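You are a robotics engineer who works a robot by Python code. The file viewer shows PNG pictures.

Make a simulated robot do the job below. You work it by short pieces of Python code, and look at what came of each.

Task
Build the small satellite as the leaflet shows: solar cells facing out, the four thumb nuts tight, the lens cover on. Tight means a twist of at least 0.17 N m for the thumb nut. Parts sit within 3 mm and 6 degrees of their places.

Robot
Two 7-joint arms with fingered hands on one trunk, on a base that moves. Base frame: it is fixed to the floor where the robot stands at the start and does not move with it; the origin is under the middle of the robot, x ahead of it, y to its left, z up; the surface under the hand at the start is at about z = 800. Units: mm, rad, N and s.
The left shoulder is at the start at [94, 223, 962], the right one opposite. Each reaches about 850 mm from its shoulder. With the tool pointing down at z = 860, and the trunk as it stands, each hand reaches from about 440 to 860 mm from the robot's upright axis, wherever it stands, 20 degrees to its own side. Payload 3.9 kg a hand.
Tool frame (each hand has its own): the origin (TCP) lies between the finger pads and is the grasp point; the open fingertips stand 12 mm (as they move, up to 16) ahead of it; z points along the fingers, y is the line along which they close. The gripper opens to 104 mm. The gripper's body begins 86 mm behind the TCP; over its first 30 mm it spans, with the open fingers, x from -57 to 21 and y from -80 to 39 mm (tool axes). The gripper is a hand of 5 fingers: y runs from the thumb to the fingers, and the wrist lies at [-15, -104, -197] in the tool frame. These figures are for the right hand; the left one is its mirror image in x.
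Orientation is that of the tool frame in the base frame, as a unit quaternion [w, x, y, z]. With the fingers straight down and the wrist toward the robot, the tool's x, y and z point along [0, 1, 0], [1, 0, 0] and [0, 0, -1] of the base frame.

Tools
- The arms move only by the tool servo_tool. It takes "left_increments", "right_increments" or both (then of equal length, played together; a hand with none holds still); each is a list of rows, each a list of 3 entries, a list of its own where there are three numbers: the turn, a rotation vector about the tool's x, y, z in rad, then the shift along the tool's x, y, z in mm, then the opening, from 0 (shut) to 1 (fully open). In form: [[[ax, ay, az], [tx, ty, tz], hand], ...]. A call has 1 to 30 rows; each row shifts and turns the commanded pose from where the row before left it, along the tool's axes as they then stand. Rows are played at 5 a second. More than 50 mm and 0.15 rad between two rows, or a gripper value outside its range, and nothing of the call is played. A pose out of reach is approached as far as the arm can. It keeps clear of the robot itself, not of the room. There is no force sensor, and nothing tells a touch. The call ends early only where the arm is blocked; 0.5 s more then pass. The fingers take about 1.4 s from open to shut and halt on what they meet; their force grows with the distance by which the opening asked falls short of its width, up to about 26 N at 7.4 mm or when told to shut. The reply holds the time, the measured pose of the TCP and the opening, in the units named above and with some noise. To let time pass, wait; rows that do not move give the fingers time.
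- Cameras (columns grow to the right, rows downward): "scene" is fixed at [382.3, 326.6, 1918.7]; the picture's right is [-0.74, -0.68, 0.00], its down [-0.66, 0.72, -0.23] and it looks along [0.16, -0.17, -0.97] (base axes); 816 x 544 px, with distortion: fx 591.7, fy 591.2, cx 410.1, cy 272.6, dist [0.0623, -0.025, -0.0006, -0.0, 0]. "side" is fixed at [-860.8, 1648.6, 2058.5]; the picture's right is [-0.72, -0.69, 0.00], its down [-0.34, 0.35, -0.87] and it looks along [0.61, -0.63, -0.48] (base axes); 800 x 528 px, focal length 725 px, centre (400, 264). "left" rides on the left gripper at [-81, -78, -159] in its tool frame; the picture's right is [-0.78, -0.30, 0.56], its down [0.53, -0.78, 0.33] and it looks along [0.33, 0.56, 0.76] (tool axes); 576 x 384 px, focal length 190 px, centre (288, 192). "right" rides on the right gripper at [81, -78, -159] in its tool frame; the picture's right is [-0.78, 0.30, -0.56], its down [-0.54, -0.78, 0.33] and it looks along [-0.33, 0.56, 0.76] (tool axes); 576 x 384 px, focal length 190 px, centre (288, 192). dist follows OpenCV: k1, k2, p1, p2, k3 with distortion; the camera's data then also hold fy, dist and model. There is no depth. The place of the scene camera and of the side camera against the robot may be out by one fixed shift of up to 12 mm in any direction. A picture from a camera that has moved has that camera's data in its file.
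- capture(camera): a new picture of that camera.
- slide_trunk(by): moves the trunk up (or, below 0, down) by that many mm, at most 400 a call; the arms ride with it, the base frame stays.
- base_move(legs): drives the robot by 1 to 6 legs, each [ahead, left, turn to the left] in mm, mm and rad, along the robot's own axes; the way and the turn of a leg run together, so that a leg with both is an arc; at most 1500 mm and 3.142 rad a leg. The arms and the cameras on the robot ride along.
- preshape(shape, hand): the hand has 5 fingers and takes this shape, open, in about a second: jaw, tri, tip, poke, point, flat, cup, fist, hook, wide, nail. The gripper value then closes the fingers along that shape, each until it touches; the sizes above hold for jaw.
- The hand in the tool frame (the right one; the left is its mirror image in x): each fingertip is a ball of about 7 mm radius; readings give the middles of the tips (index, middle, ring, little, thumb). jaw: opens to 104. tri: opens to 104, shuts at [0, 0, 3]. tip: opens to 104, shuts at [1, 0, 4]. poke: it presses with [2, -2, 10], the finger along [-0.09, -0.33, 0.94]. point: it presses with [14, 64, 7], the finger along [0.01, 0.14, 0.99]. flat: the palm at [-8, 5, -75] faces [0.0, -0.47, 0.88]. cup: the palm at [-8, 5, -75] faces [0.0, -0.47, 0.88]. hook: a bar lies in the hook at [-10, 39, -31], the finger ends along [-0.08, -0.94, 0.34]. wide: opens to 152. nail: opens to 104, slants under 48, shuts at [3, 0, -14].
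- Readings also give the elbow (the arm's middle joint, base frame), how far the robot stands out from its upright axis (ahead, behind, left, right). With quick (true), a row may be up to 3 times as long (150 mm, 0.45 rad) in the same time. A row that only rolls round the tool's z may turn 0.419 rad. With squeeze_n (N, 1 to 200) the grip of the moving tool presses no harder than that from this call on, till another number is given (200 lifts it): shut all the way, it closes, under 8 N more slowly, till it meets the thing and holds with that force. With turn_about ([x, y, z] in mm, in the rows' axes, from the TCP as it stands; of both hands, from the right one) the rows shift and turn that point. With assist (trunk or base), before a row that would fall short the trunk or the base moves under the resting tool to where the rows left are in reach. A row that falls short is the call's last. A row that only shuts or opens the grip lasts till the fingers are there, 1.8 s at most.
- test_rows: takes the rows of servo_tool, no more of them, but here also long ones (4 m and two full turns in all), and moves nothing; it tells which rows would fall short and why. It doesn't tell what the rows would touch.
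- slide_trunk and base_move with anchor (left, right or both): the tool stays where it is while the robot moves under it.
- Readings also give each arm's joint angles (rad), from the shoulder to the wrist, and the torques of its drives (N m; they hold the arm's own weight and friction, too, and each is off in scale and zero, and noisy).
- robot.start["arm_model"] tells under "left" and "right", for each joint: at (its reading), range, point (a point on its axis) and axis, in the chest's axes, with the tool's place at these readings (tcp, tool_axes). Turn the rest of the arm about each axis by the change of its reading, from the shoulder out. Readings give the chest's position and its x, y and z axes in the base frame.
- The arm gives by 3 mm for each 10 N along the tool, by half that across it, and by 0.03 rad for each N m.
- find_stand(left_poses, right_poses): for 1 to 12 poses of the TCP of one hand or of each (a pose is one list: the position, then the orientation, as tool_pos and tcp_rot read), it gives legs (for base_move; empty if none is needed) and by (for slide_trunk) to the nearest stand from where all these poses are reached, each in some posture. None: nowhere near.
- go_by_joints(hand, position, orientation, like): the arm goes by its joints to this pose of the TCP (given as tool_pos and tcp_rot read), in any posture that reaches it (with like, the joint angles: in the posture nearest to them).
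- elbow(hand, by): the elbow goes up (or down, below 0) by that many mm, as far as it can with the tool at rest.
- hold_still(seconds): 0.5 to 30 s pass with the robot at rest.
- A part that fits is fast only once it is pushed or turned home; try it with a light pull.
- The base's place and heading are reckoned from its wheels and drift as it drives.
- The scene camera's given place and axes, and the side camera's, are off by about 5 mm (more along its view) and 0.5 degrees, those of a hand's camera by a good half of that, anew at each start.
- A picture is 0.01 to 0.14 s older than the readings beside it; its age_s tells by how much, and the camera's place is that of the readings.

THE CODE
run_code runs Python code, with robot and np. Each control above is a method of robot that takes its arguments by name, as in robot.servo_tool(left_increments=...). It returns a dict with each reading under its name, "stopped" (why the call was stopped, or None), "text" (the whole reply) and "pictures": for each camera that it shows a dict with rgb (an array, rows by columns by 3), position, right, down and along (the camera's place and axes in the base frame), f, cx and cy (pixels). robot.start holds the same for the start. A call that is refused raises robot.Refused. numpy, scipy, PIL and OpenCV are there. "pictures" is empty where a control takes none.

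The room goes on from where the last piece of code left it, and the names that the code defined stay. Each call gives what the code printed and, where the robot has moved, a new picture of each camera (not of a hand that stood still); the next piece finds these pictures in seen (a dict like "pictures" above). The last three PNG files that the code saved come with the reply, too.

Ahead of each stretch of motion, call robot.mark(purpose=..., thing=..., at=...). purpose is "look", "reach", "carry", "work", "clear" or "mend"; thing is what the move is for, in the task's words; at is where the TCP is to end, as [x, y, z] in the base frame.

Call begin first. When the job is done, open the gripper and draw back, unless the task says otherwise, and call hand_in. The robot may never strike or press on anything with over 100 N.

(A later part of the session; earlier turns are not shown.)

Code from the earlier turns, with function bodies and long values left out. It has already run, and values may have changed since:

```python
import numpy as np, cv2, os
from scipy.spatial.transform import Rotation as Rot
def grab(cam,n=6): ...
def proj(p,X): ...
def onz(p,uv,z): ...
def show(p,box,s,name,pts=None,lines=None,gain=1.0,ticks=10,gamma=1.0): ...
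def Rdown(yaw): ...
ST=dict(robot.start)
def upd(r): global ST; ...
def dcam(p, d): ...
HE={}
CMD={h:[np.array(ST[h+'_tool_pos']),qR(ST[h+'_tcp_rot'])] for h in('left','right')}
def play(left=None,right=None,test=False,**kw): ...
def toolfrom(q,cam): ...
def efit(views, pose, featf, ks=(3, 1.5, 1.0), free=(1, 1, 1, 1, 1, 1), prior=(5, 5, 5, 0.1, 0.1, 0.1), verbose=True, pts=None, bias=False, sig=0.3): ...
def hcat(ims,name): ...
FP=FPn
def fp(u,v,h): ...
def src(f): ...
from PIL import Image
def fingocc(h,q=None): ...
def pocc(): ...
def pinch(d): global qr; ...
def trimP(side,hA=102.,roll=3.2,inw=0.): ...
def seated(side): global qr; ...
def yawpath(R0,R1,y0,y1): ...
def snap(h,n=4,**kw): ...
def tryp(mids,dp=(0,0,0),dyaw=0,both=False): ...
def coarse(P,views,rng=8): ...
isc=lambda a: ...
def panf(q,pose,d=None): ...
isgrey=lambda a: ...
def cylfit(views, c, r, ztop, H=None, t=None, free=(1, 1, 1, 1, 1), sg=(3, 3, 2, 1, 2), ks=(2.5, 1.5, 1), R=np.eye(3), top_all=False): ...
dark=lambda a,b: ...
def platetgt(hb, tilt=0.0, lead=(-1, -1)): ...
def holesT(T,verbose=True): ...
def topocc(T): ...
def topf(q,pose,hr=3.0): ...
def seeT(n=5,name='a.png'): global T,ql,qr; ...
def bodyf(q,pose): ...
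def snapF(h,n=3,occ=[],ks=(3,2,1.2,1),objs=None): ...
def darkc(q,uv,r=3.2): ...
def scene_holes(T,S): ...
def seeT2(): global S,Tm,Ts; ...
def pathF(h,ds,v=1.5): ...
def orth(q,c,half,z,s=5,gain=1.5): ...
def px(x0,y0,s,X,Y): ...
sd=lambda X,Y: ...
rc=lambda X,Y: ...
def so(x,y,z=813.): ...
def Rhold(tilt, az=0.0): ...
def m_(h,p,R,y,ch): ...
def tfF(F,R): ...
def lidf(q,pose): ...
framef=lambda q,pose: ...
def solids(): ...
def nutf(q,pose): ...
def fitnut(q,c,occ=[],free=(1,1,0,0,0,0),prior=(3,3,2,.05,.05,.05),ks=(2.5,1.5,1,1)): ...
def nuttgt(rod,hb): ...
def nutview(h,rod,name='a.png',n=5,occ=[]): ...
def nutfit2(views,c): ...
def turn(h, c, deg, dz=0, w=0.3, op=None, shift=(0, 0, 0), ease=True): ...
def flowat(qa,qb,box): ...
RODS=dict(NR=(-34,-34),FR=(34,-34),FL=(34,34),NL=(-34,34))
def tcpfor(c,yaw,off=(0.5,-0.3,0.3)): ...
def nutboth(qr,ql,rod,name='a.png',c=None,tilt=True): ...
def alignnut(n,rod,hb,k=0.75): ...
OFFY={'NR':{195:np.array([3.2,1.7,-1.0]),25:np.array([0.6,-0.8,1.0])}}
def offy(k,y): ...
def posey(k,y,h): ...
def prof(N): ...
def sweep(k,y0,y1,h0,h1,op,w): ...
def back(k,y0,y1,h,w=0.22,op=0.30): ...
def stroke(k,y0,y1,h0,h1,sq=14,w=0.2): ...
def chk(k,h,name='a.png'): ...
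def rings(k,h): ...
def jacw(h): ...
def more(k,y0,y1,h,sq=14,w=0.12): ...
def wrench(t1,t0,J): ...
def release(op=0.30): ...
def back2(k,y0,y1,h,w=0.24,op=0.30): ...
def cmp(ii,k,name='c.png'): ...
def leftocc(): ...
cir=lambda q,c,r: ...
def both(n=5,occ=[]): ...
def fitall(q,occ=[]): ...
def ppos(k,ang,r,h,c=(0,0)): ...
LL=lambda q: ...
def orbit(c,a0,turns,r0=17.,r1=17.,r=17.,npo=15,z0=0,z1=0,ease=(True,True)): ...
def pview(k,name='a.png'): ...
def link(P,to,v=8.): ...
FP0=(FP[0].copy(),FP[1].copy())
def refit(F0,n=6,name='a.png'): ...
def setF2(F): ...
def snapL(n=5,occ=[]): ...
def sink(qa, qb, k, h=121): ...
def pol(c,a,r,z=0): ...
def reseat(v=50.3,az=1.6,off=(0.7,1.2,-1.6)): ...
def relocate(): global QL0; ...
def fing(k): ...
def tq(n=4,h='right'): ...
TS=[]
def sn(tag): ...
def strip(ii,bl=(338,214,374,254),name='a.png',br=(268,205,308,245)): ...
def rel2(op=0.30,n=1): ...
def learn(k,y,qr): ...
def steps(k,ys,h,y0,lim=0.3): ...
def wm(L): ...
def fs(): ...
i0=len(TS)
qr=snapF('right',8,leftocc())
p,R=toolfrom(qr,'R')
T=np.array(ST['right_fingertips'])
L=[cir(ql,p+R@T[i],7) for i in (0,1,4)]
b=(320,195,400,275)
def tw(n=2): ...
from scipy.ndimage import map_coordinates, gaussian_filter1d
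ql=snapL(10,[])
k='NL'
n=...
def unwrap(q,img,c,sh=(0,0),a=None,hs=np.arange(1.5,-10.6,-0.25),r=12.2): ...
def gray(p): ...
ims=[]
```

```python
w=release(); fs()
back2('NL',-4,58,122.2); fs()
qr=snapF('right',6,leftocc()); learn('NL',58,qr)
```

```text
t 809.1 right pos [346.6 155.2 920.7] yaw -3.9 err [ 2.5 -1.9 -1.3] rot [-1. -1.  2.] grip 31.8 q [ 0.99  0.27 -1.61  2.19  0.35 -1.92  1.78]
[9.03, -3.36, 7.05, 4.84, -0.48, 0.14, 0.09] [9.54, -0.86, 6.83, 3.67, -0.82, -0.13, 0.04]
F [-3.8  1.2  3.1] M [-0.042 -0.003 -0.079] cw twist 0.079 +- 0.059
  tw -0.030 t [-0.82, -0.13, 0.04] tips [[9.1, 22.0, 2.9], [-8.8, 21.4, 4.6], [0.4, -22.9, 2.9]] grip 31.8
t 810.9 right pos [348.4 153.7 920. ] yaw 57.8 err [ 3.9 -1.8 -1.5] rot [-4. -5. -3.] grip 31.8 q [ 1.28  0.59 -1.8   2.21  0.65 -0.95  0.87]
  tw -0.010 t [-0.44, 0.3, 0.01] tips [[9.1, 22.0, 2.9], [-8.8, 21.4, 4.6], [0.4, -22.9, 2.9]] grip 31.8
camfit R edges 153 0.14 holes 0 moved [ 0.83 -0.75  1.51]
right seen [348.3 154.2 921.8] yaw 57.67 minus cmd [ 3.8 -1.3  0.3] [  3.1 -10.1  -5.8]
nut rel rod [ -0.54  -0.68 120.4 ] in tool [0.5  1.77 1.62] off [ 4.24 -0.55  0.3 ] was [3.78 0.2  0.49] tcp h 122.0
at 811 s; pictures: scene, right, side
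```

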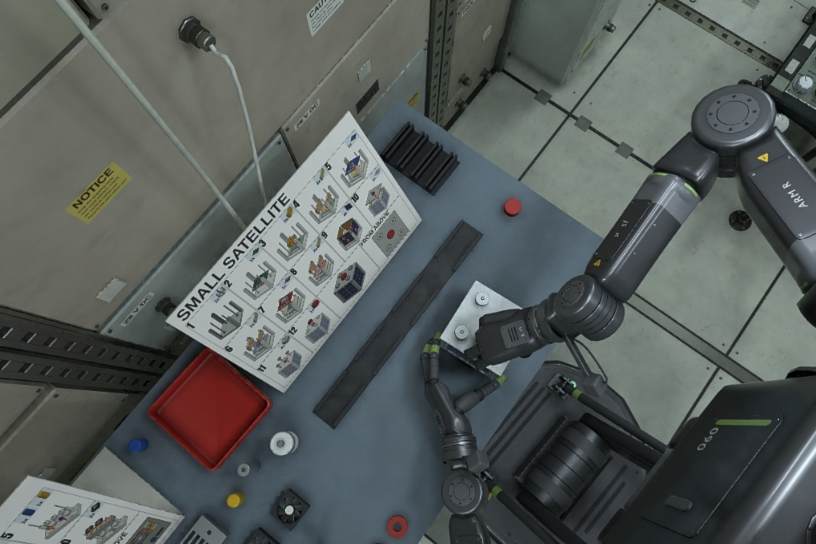

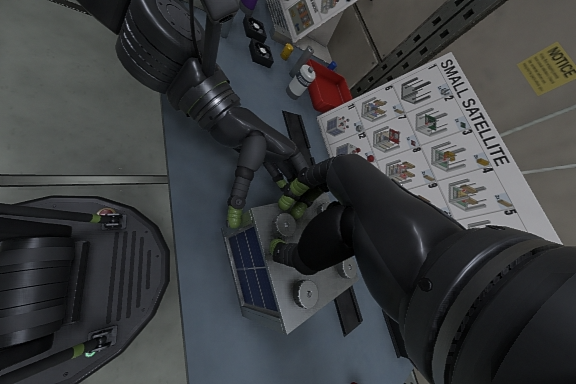

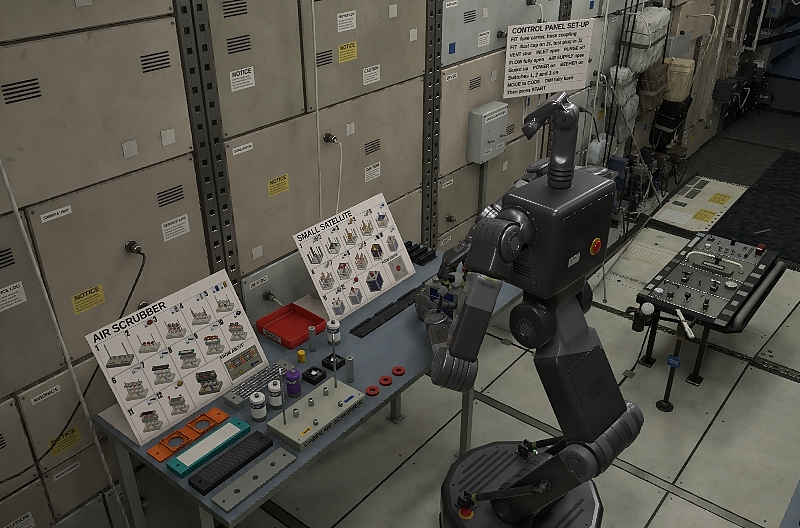

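```python
OFFY['NL'][58]=np.array([3.9,-0.3,0.2])
NC={'NL':n[0].copy()}; QLN=ql
def ribs(ii,k='NL',name='a.png',box=(300,150,335,200)):
    ims=[]
    for i in ii:
        qq=dict(QLN); qq['f32']=TS[i][2]['f32']; qq['rgb']=TS[i][2]['rgb']; qq.pop('spl',None)
        f,cc=flowat(QLN,qq,box)
        U,a0=unwrap(QLN,gray(qq),NC[k],f,hs=np.arange(1.5,-6.1,-0.25)); Hh=U-gaussian_filter1d(U,7,axis=1)
        im=np.clip(128+Hh*9,0,255).astype(np.uint8); im=cv2.resize(im,None,fx=6,fy=3,interpolation=cv2.INTER_CUBIC); cv2.putText(im,str(TS[i][0]),(5,20),0,0.7,255,2); ims.append(im)
    Image.fromarray(np.vstack(ims)).save(name)
i0=len(TS)
play(right=[(CMD['right'][0],CMD['right'][1],0.)],squeeze_n=20); fs(); sn(58)
y=steps('NL',(46,34,22,10,-2),121.8,58,lim=0.5)
ribs(range(i0,len(TS))); strip(range(len(TS)-4,len(TS)),name='b.png')
```

```text
t 812.1 right pos [347.3 153.8 919.9] yaw 57.8 err [ 2.8 -1.7 -1.6] rot [-2. -6. -3.] grip 17.8 q [ 1.28  0.59 -1.79  2.21  0.65 -0.95  0.87]
  tw -0.016 t [-0.26, 0.19, 0.0] tips [[8.7, 14.4, 4.8], [-9.2, 15.7, 3.9], [0.1, -20.0, 3.1]] grip 17.8
t 813.2 right pos [346.2 154.4 920.1] yaw 46.0 err [ 2.  -1.7 -1.3] rot [-1. -2. -1.] grip 16.7 q [ 1.2   0.56 -1.74  2.25  0.52 -1.14  1.09]
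  tw 0.079 t [-0.63, 0.02, 0.06] tips [[8.9, 13.6, 4.3], [-9.2, 14.8, 2.3], [-1.9, -16.6, 1.5]] grip 16.7
t 814.2 right pos [346.  154.7 919.9] yaw 34.2 err [ 1.9 -1.6 -1.6] rot [-1. -2.  4.] grip 14.9 q [ 1.15  0.5  -1.72  2.27  0.44 -1.33  1.29]
  tw 0.122 t [-0.82, -0.18, 0.09] tips [[8.9, 11.8, 2.9], [-9.2, 13.2, 2.4], [-3.5, -16.6, 2.1]] grip 14.9
at 814 s; pictures: scene, right, side, a.png, b.png
```

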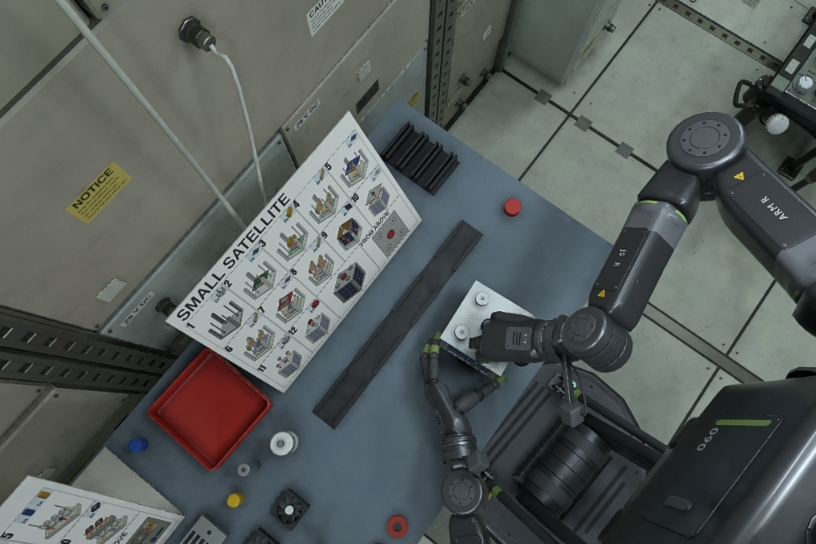

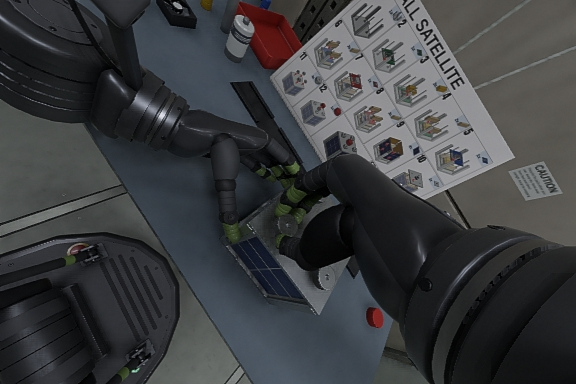

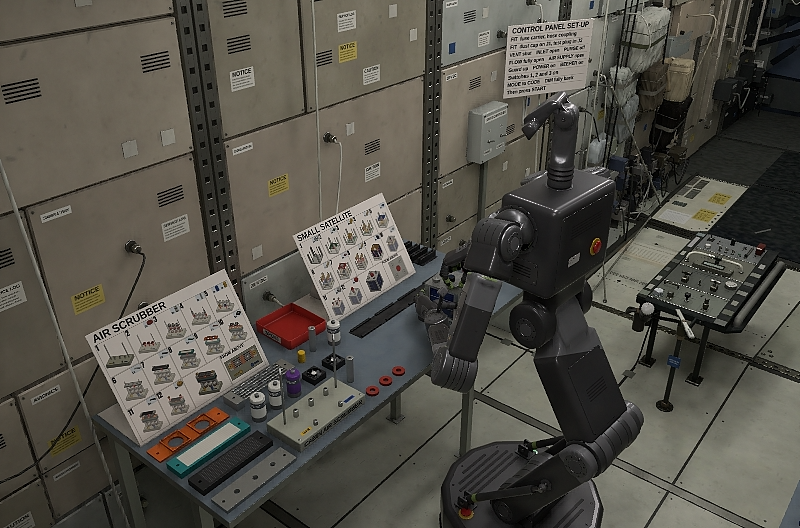

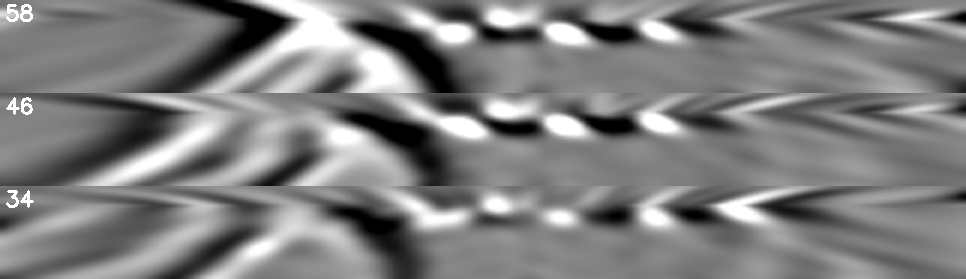

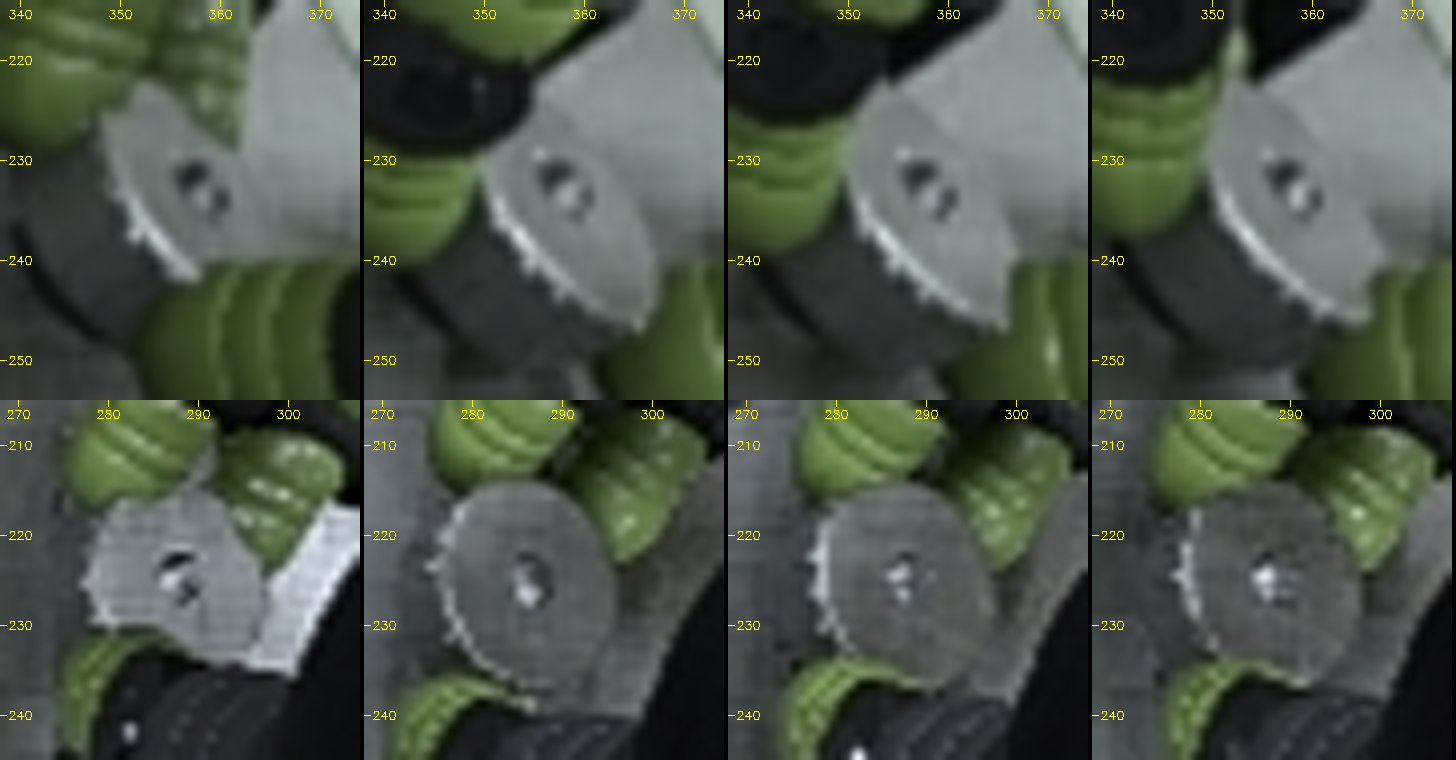

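```python
def steps(k,ys,h,y0,lim=0.3,tl=2.8):
    for y in ys:
        n=max(2,int(np.ceil(abs(np.radians(y-y0))/0.16+1)))
        play(right=[(*posey(k,y0+(y-y0)*f,h),0.) for f in prof(n)]); fs(); sn(y); y0=y
        T=np.array(ST['right_fingertips'])
        if abs(T[4,0])>tl or T[1,0]>-5 or T[0,1]<9 or wm(ST)[0]>lim: break
    return y0
y=steps('NL',(26,18,10),121.8,34,lim=0.5,tl=5)
ribs(range(i0,len(TS))); strip(range(len(TS)-4,len(TS)),name='b.png')
```

```text
t 815.1 right pos [346.4 154.6 920. ] yaw 26.1 err [ 2.4 -1.9 -1.5] rot [-2. -3.  2.] grip 14.3 q [ 1.11  0.46 -1.7   2.27  0.4  -1.47  1.4 ]
  tw 0.011 t [-0.79, -0.16, 0.01] tips [[8.6, 12.1, 4.5], [-9.7, 13.3, 3.8], [-0.3, -13.2, 0.5]] grip 14.3
t 816.1 right pos [346.9 155.1 920.5] yaw 17.8 err [ 2.9 -1.5 -1. ] rot [-1. -4. -3.] grip 11.6 q [ 1.07  0.41 -1.67  2.26  0.37 -1.61  1.51]
  tw 0.052 t [-0.85, -0.14, 0.07] tips [[10.3, 10.7, 3.5], [-8.6, 14.4, 4.6], [-2.1, -12.7, 1.8]] grip 11.6
t 816.9 right pos [346.2 155.5 921.1] yaw 10.3 err [ 2.2 -1.3 -0.4] rot [ 2. -7.  5.] grip 11.5 q [ 1.05  0.36 -1.66  2.24  0.36 -1.72  1.62]
  tw 0.110 t [-0.62, -0.33, 0.09] tips [[10.3, 10.7, 3.5], [-9.7, 14.3, 4.4], [-3.0, -12.2, 2.5]] grip 11.5
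at 817 s; pictures: scene, right, side, a.png, b.png
```

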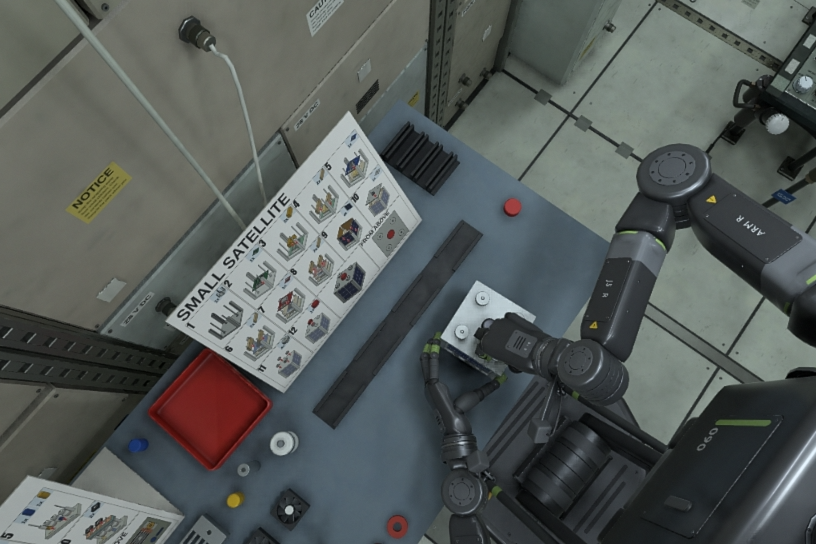

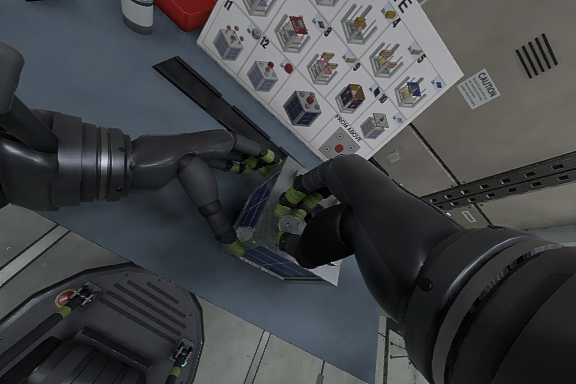

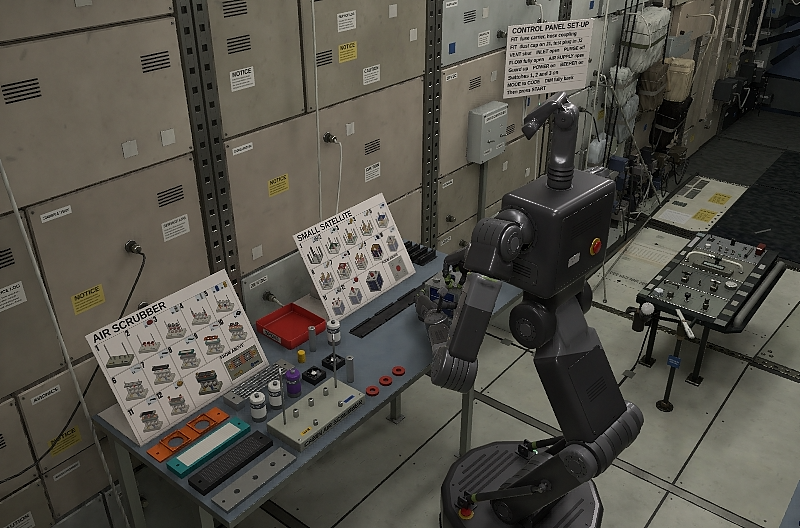

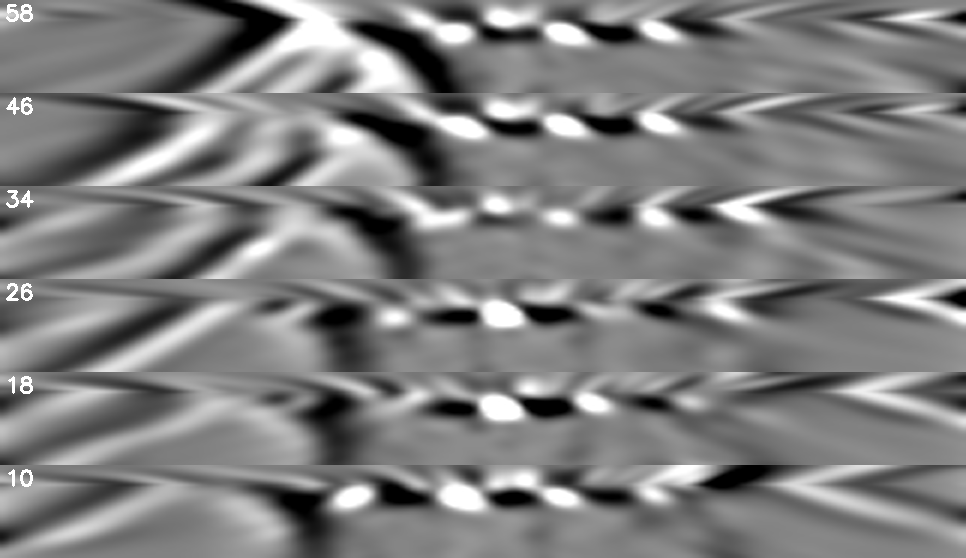

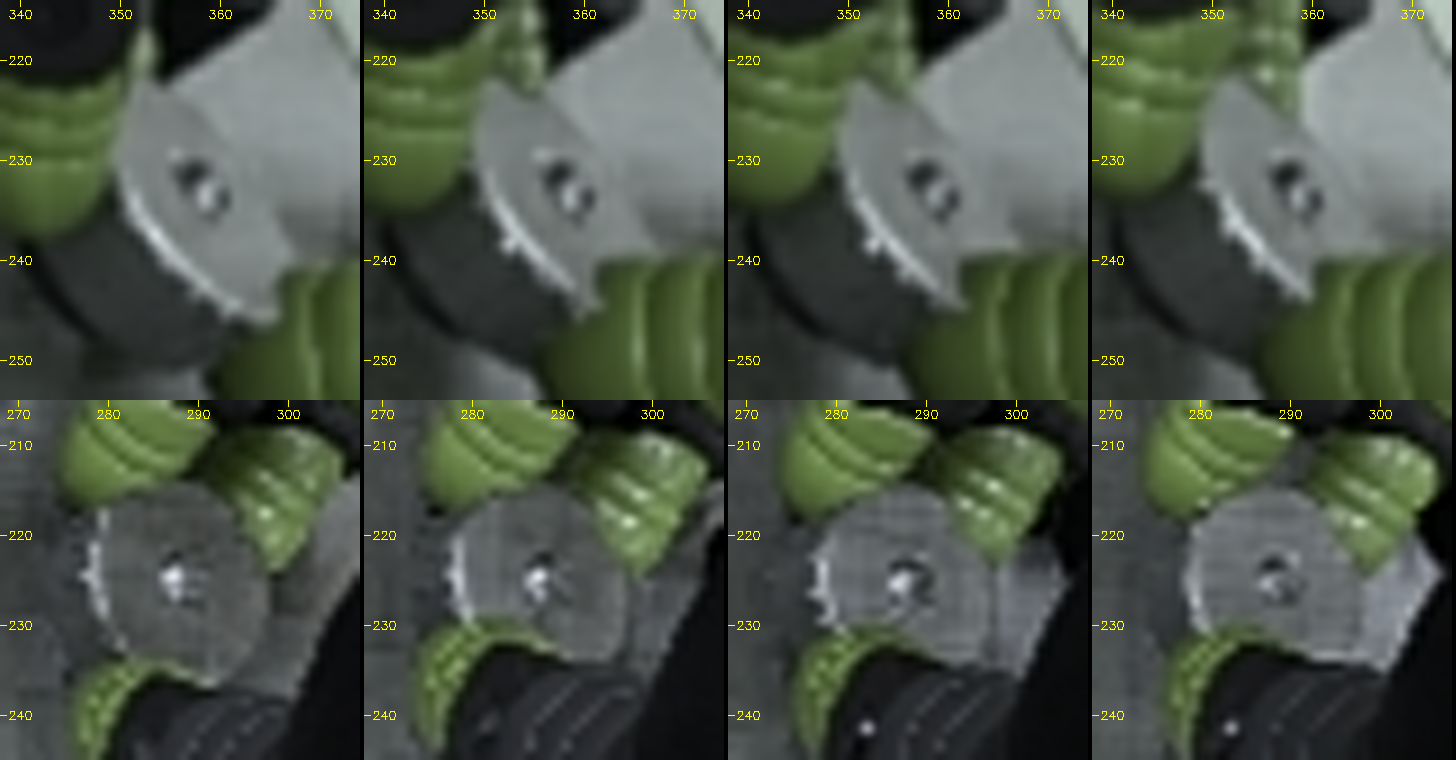

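```python
def snug(k,y0,y1,h,sq=26,w=0.2,wait=1):
    P=[(CMD['right'][0],CMD['right'][1],0.)]*(1+wait); N=int(np.ceil(abs(np.radians(y1-y0))/w))
    d0=CMD['right'][0]-posey(k,y0,h)[0]
    P+=[(posey(k,y0+(y1-y0)*(i+1)/N,h)[0]+d0*max(0,1-(i+1)/2),Rdown(y0+(y1-y0)*(i+1)/N),0.) for i in range(N)]
    play(right=P,squeeze_n=sq); fs(); sn(y1)
play(right=[(CMD['right'][0],CMD['right'][1],0.3)]+sweep('NL',10,56,121.6,121.6,0.3,0.24)); fs(); i0=len(TS); sn('o56')
qr=snapF('right',6,leftocc()); learn('NL',56,qr)
```

```text
t 819.3 right pos [346.7 153.8 919.4] yaw 56.0 err [ 2.4 -2.2 -1.8] rot [-2. -1.  1.] grip 32.2 q [ 1.26  0.59 -1.78  2.22  0.62 -0.98  0.91]
  tw -0.093 t [-0.41, 0.45, -0.03] tips [[9.5, 22.9, 4.1], [-9.0, 22.6, 3.0], [0.4, -23.5, 2.9]] grip 32.2
camfit R edges 147 0.12 holes 0 moved [1.18 1.47 2.44]
right seen [347.1 155.8 921.9] yaw 55.99 minus cmd [ 2.7 -0.2  0.7] [ 3.7 -3.2 -0.2]
nut rel rod [ -0.16  -0.94 120.4 ] in tool [-1.87  1.14  1.67] off [2.74 0.8  0.66] was [ 3.9  -0.29  0.19] tcp h 122.1
at 819 s; pictures: scene, right, side
```

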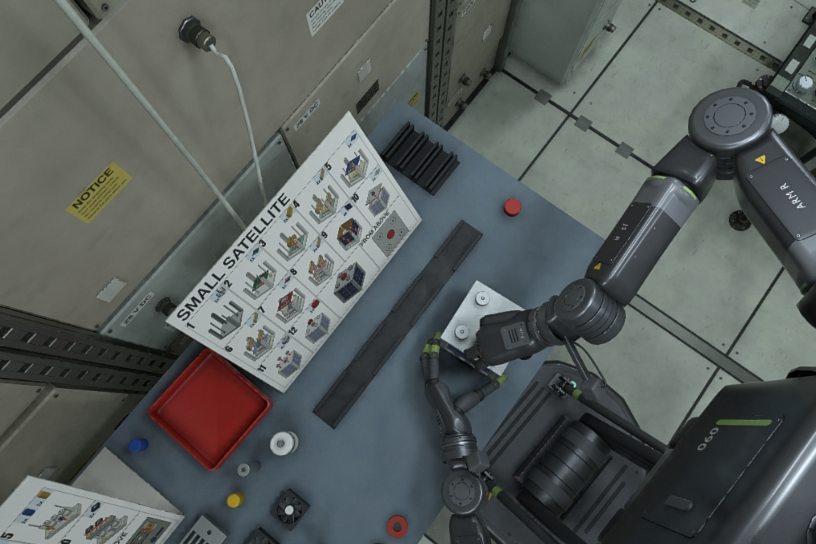

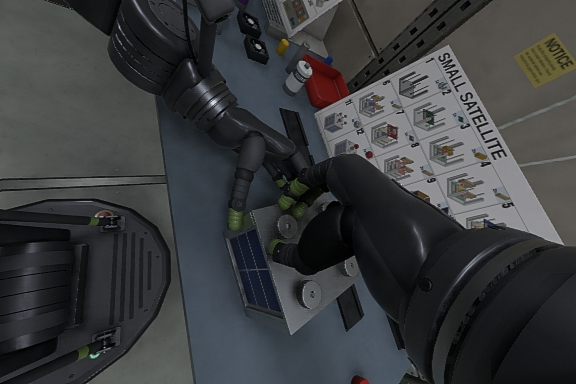

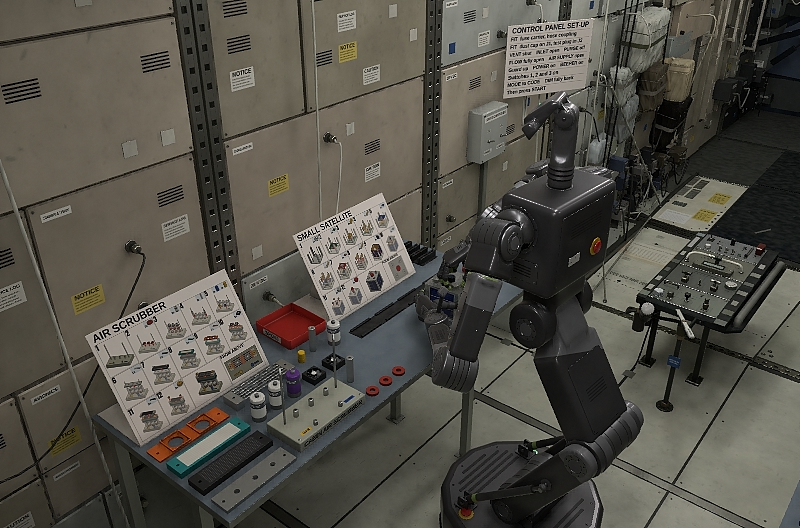

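```python
OFFY['NL'][56]=np.array([3.6,0.0,0.5])
snug('NL',56,22,121.6)
ribs([i0-1,i0,i0+1]); strip([i0,i0+1],name='b.png')
```

```text
t 821.4 right pos [344.8 157.3 919.2] yaw 22.0 err [ 0.7  0.9 -2. ] rot [ 6. -6.  0.] grip 11.8 q [ 1.09  0.43 -1.7   2.26  0.38 -1.53  1.47]
  tw -0.015 t [-0.98, -1.14, -0.17] tips [[7.0, 4.8, 1.7], [-8.4, 14.2, 3.8], [-0.6, -11.0, 1.5]] grip 11.8
at 821 s; pictures: scene, right, side, a.png, b.png
```

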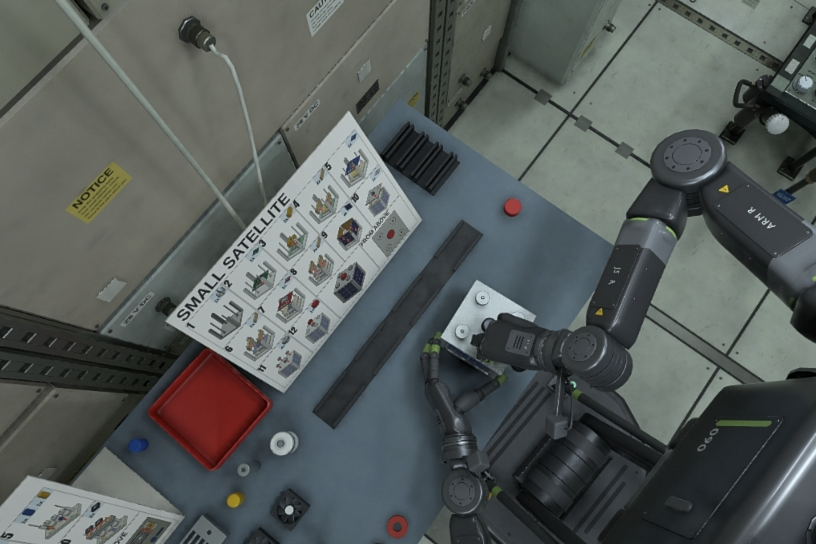

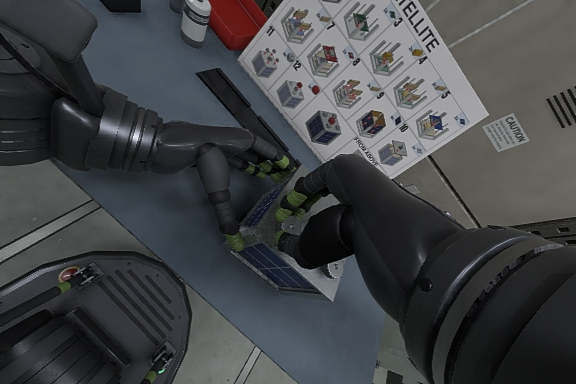

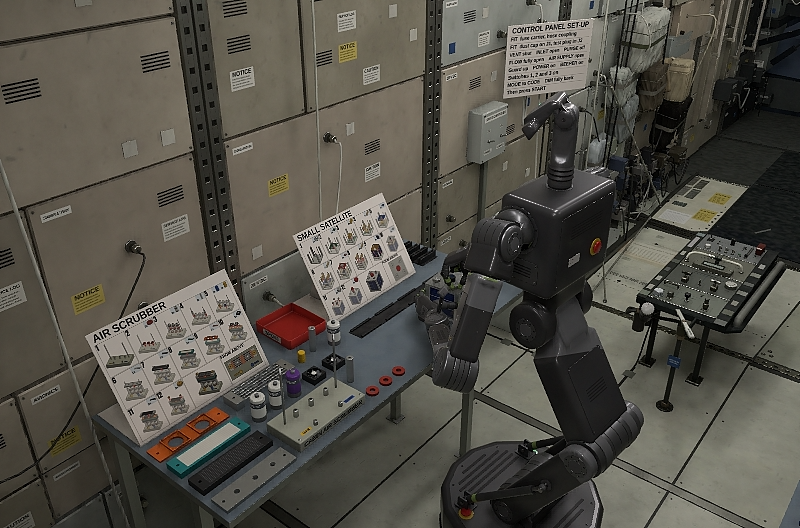

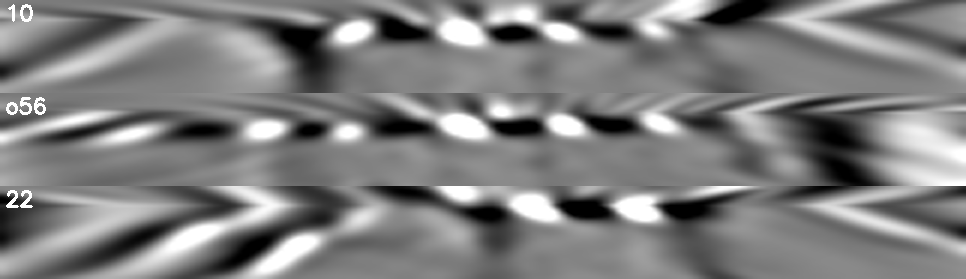

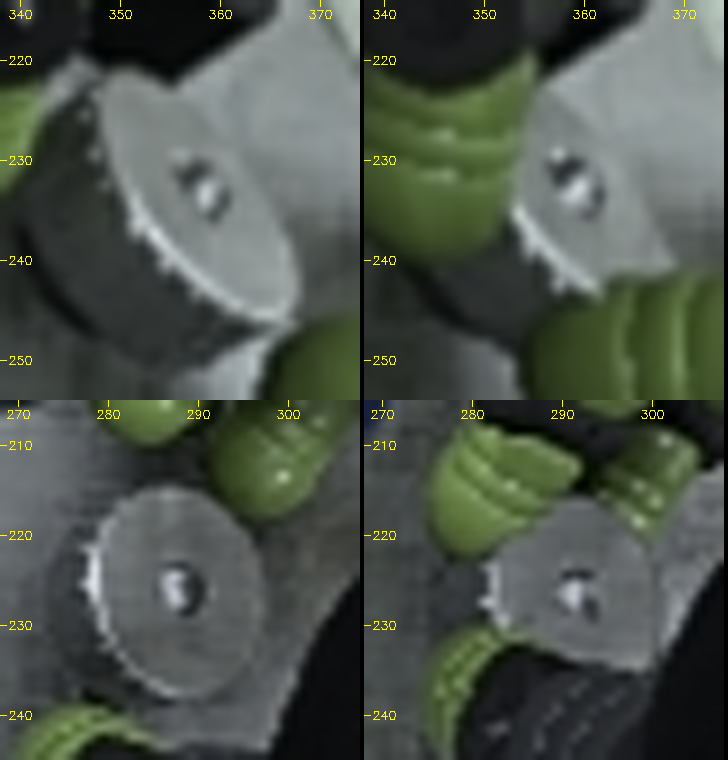

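```python
play(right=[(CMD['right'][0],CMD['right'][1],0.3)]+sweep('NL',22,56,121.6,121.6,0.3,0.24)); fs(); sn('o56')
relocate(); print(FP[0],np.degrees(np.arctan2(FP[1][1,0],FP[1][0,0])))
NUTS={k:fp(*RODS[k],121.0) for k in RODS}
qr,ql,h=chk('NL',120.4,'b.png'); learn('NL',56,qr)
ribs([i0,i0+1,i0+2])
```

```text
t 823.9 right pos [346.2 154.9 918.4] yaw 55.8 err [ 1.6 -0.8 -2.5] rot [-2.  1. -3.] grip 30.8 q [ 1.26  0.58 -1.79  2.22  0.62 -0.98  0.92]
  tw -0.175 t [-0.83, -0.04, -0.21] tips [[9.0, 21.7, 4.2], [-8.8, 24.2, 4.4], [3.2, -23.2, 3.2]] grip 30.8
p [389.88 126.7  799.81] yaw 10.31 pitch 0.00 roll 0.00 n,med [(60, 0.36)] sd [0.2  0.18 0.  ] [0.   0.   0.26] 
camfit L edges 53 0.38 holes 0 moved [0.3  0.99 0.72]
left seen [383.2 187.  870.3] yaw 11.05 minus cmd [ 4.4  5.7 -0.5] [-8.7 -8.2  8.8]
[[21.4, 55.1, 74.7], [20.2, 59.5, 57.7], [55.7, 66.1, 43.6], [14.2, 82.6, 32.2], [1.5, 61.9, 71.6]] [-0.21, 1.24, -1.63, 5.66, -0.35, -2.01, -0.4]
[389.95526745 126.90325568 799.81485592] 10.305423229496576
camfit R edges 29 0.42 holes 0 moved [-0.4   0.16 -0.1 ]
right seen [343.9 156.5 918.5] yaw 55.77 minus cmd [-0.7  0.8 -2.5] [-0.4  2.  -4. ]
camfit L edges 23 0.38 holes 0 moved [ 0.43  0.13 -0.  ]
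left seen [383.9 187.3 870.3] yaw 11.11 minus cmd [ 5.1  6.  -0.4] [-8.5 -9.3  9.9]
p [347.56 155.03 922.34] yaw 0.00 pitch 0.00 roll 0.00 n,med [(23, 0.31), (5, 0.58)] sd [0.3 0.2 0.3] [0. 0. 0.] 
nut rel rod [ -2.68   1.26 122.53] in tool [-3.86  0.79 -3.89]
tq [9.87, 2.61, 6.25, 1.67, -0.83, -0.04, -0.21] [-0.21, 1.24, -1.63, 5.66, -0.35, -2.01, -0.4] [[9.0, 21.7, 4.2], [-8.8, 24.2, 4.4], [-25.1, -8.4, -55.2], [-36.7, -7.7, -61.8], [3.2, -23.2, 3.2]]
nut rel rod [ -0.68   1.51 120.4 ] in tool [-5.11  2.38 -1.76] off [ 0.22 -0.52 -2.45] was [3.6 0.  0.5] tcp h 118.6
at 824 s; pictures: scene, right, left, side, b.png, a.png
```

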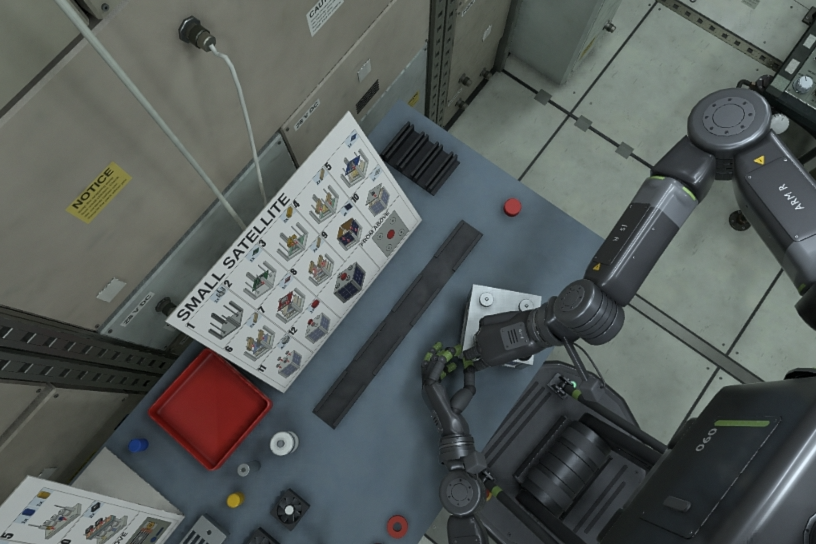

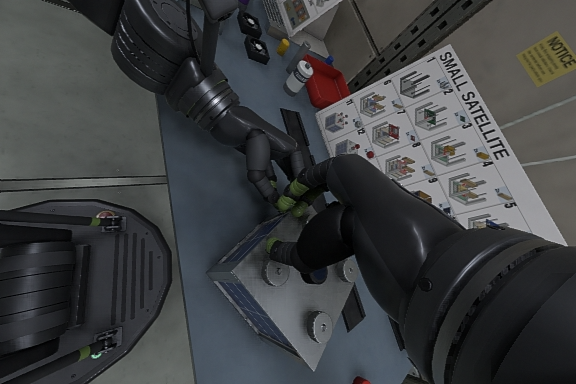

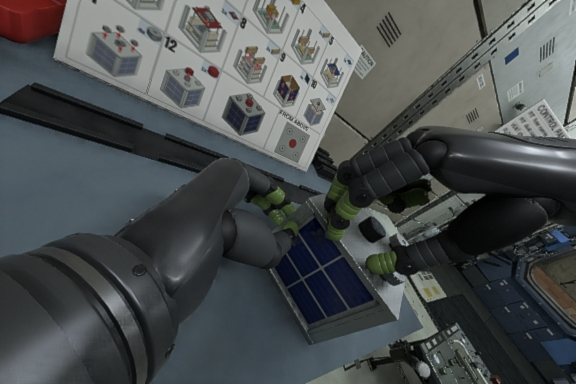

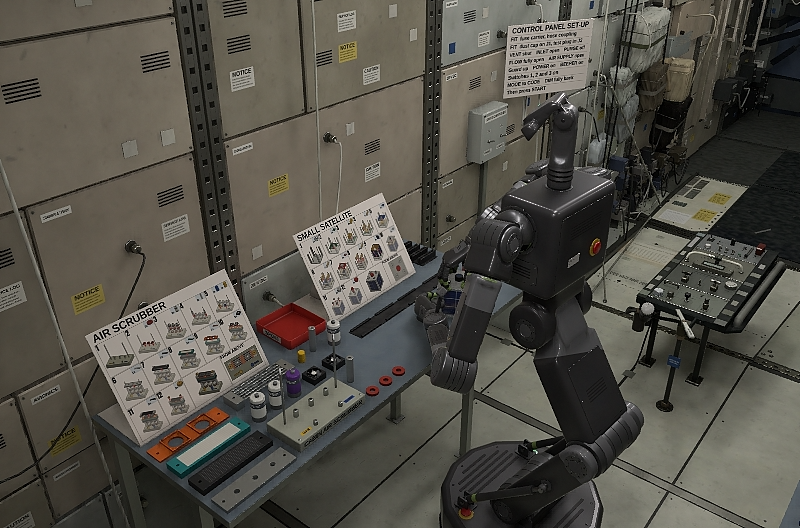

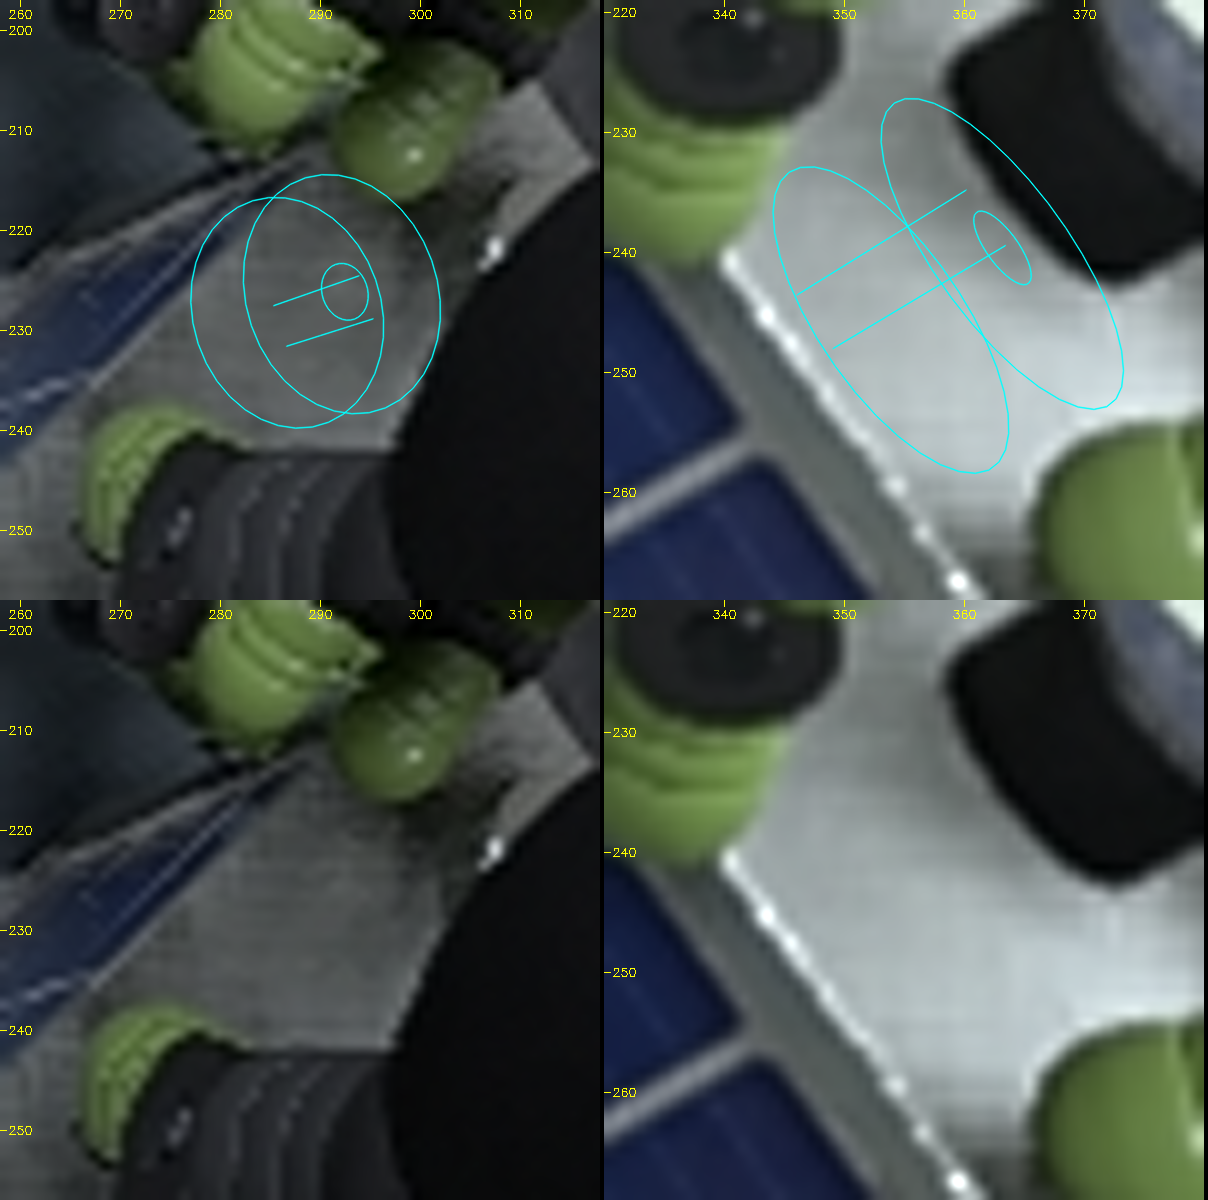

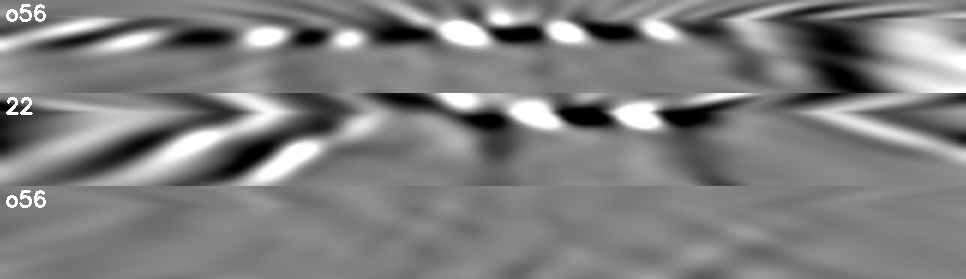

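```python
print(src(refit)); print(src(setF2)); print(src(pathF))
qs=dcam(grab('scene',8),HE['S'])
for u in [(473,285),(541,295),(533,364),(461,350)]: print(u,onz(qs,np.array([u],float),905.9))
show(qs,(420,260,560,400),7,'a.png',gain=1.3)
print(ST['left_fingertips'],ST['left_grip_width'],ST['left_tool_pos'])
```

```text
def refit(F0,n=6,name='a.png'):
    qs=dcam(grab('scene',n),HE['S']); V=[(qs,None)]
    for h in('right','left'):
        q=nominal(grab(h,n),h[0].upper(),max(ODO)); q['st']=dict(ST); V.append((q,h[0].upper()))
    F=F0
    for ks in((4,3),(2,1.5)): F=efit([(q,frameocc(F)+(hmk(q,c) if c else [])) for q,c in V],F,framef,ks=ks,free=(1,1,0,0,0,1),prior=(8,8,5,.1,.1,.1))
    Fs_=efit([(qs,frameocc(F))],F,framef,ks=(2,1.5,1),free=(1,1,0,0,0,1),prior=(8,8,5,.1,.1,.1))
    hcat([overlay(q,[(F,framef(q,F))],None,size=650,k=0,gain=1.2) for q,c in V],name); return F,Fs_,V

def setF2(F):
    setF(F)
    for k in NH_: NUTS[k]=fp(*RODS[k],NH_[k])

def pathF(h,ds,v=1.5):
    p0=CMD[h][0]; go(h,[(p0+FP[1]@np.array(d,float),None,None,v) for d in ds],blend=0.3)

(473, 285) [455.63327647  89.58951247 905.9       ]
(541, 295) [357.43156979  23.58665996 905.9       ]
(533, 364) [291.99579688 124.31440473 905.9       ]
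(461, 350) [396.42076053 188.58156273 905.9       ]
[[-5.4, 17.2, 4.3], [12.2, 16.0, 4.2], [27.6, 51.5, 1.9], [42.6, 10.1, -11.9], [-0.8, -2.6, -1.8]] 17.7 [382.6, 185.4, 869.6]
at 824 s; pictures: a.png
```

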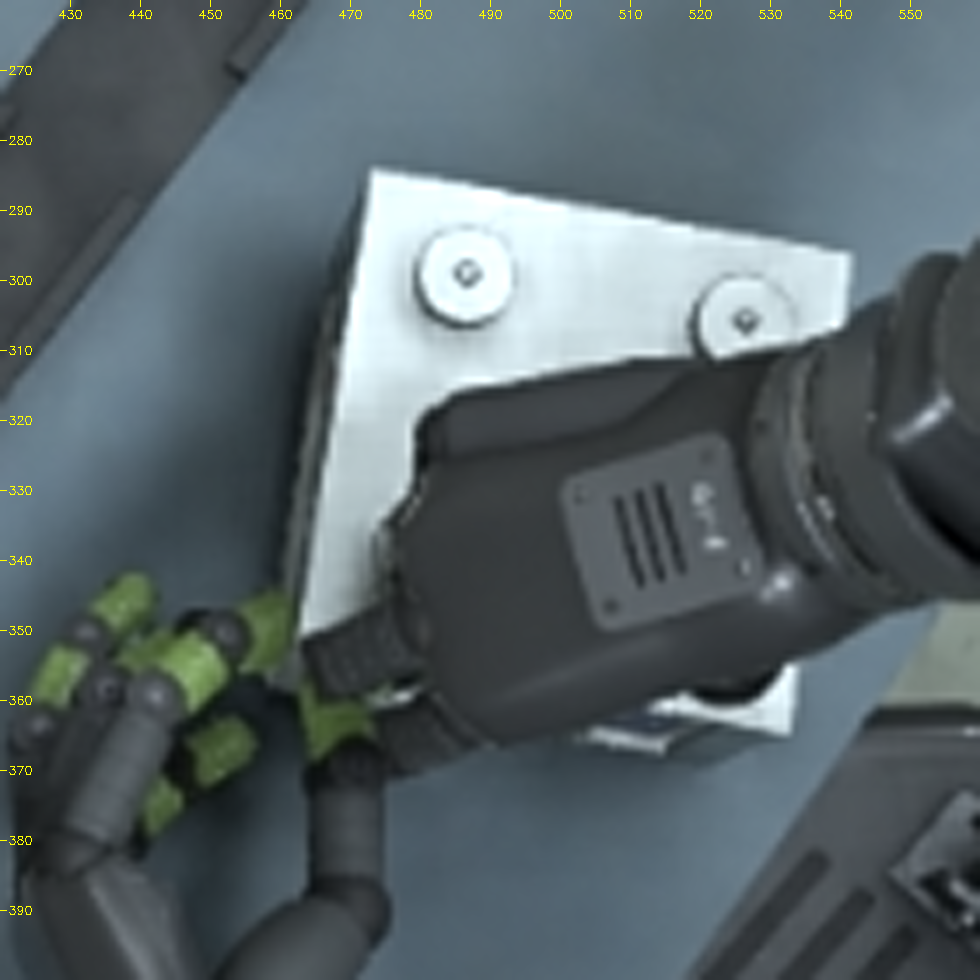

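```python
Rz=lambda a:Rot.from_euler('z',a,degrees=True).as_matrix()
F,Fs_,V=refit((np.array([374.,106.8,799.81]),Rz(33.8)))
setF2((Fs_[0]+[0.08,0.2,0],Fs_[1]))
QL0=snapF('left',6,ks=(4,3,2,1.2,1)); p,R=toolfrom(QL0,'L'); print('left tips',np.array([(((p+R@np.array(t))-FP[0])@FP[1]) for t in ST['left_fingertips']]).round(1).tolist(),ST['left_joint torques'])
qr=snapF('right',6,leftocc()); p,R=toolfrom(qr,'R'); print('right tips',np.array([(((p+R@np.array(t))-FP[0])@FP[1]) for t in ST['right_fingertips']]).round(1).tolist())
show(QL0,(230,160,430,360),5,'b.png',gain=1.8)
print(FP0)
```

```text
p [372.46 106.86 799.81] yaw 31.81 pitch 0.00 roll 0.00 n,med [(263, 0.94), (215, 0.57), (206, 1.64)] sd [0.03 0.04 0.  ] [0.   0.   0.05] 
p [372.37 106.72 799.81] yaw 31.87 pitch 0.00 roll 0.00 n,med [(263, 0.83), (174, 0.36), (102, 0.46)] sd [0.04 0.05 0.  ] [0.   0.   0.05] 
p [373.98 107.18 799.81] yaw 31.98 pitch 0.00 roll 0.00 n,med [(219, 0.13)] sd [0.07 0.08 0.  ] [0.   0.   0.08] 
camfit L edges 156 0.11 holes 0 moved [0.27 2.44 3.08]
left seen [382.5 189.4 871.1] yaw 10.96 minus cmd [3.7 8.1 0.4] [ 0.6 -4.2  7.3]
left tips [[64.7, 53.8, 75.5], [65.3, 58.5, 58.5], [100.7, 51.6, 44.4], [68.3, 82.5, 33.3], [48.8, 67.5, 72.5]] [-0.21, 1.24, -1.63, 5.66, -0.35, -2.01, -0.4]
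camfit R edges 212 0.22 holes 0 moved [ 1.79 -1.25  1.87]
right seen [346.2 155.9 920.6] yaw 55.92 minus cmd [ 1.5  0.2 -0.3] [ 2.8  1.3 -1.4]
right tips [[18.2, 73.0, 116.6], [27.8, 57.8, 116.4], [4.5, 29.4, 175.9], [9.9, 19.1, 182.5], [-20.4, 49.5, 117.6]]
(array([386.15      , 145.5       , 799.81485592]), array([[ 0.99386482, -0.11060166,  0.        ],
       [ 0.11060166,  0.99386482,  0.        ],
       [ 0.        ,  0.        ,  1.        ]]))
at 824 s; pictures: a.png, b.png
```

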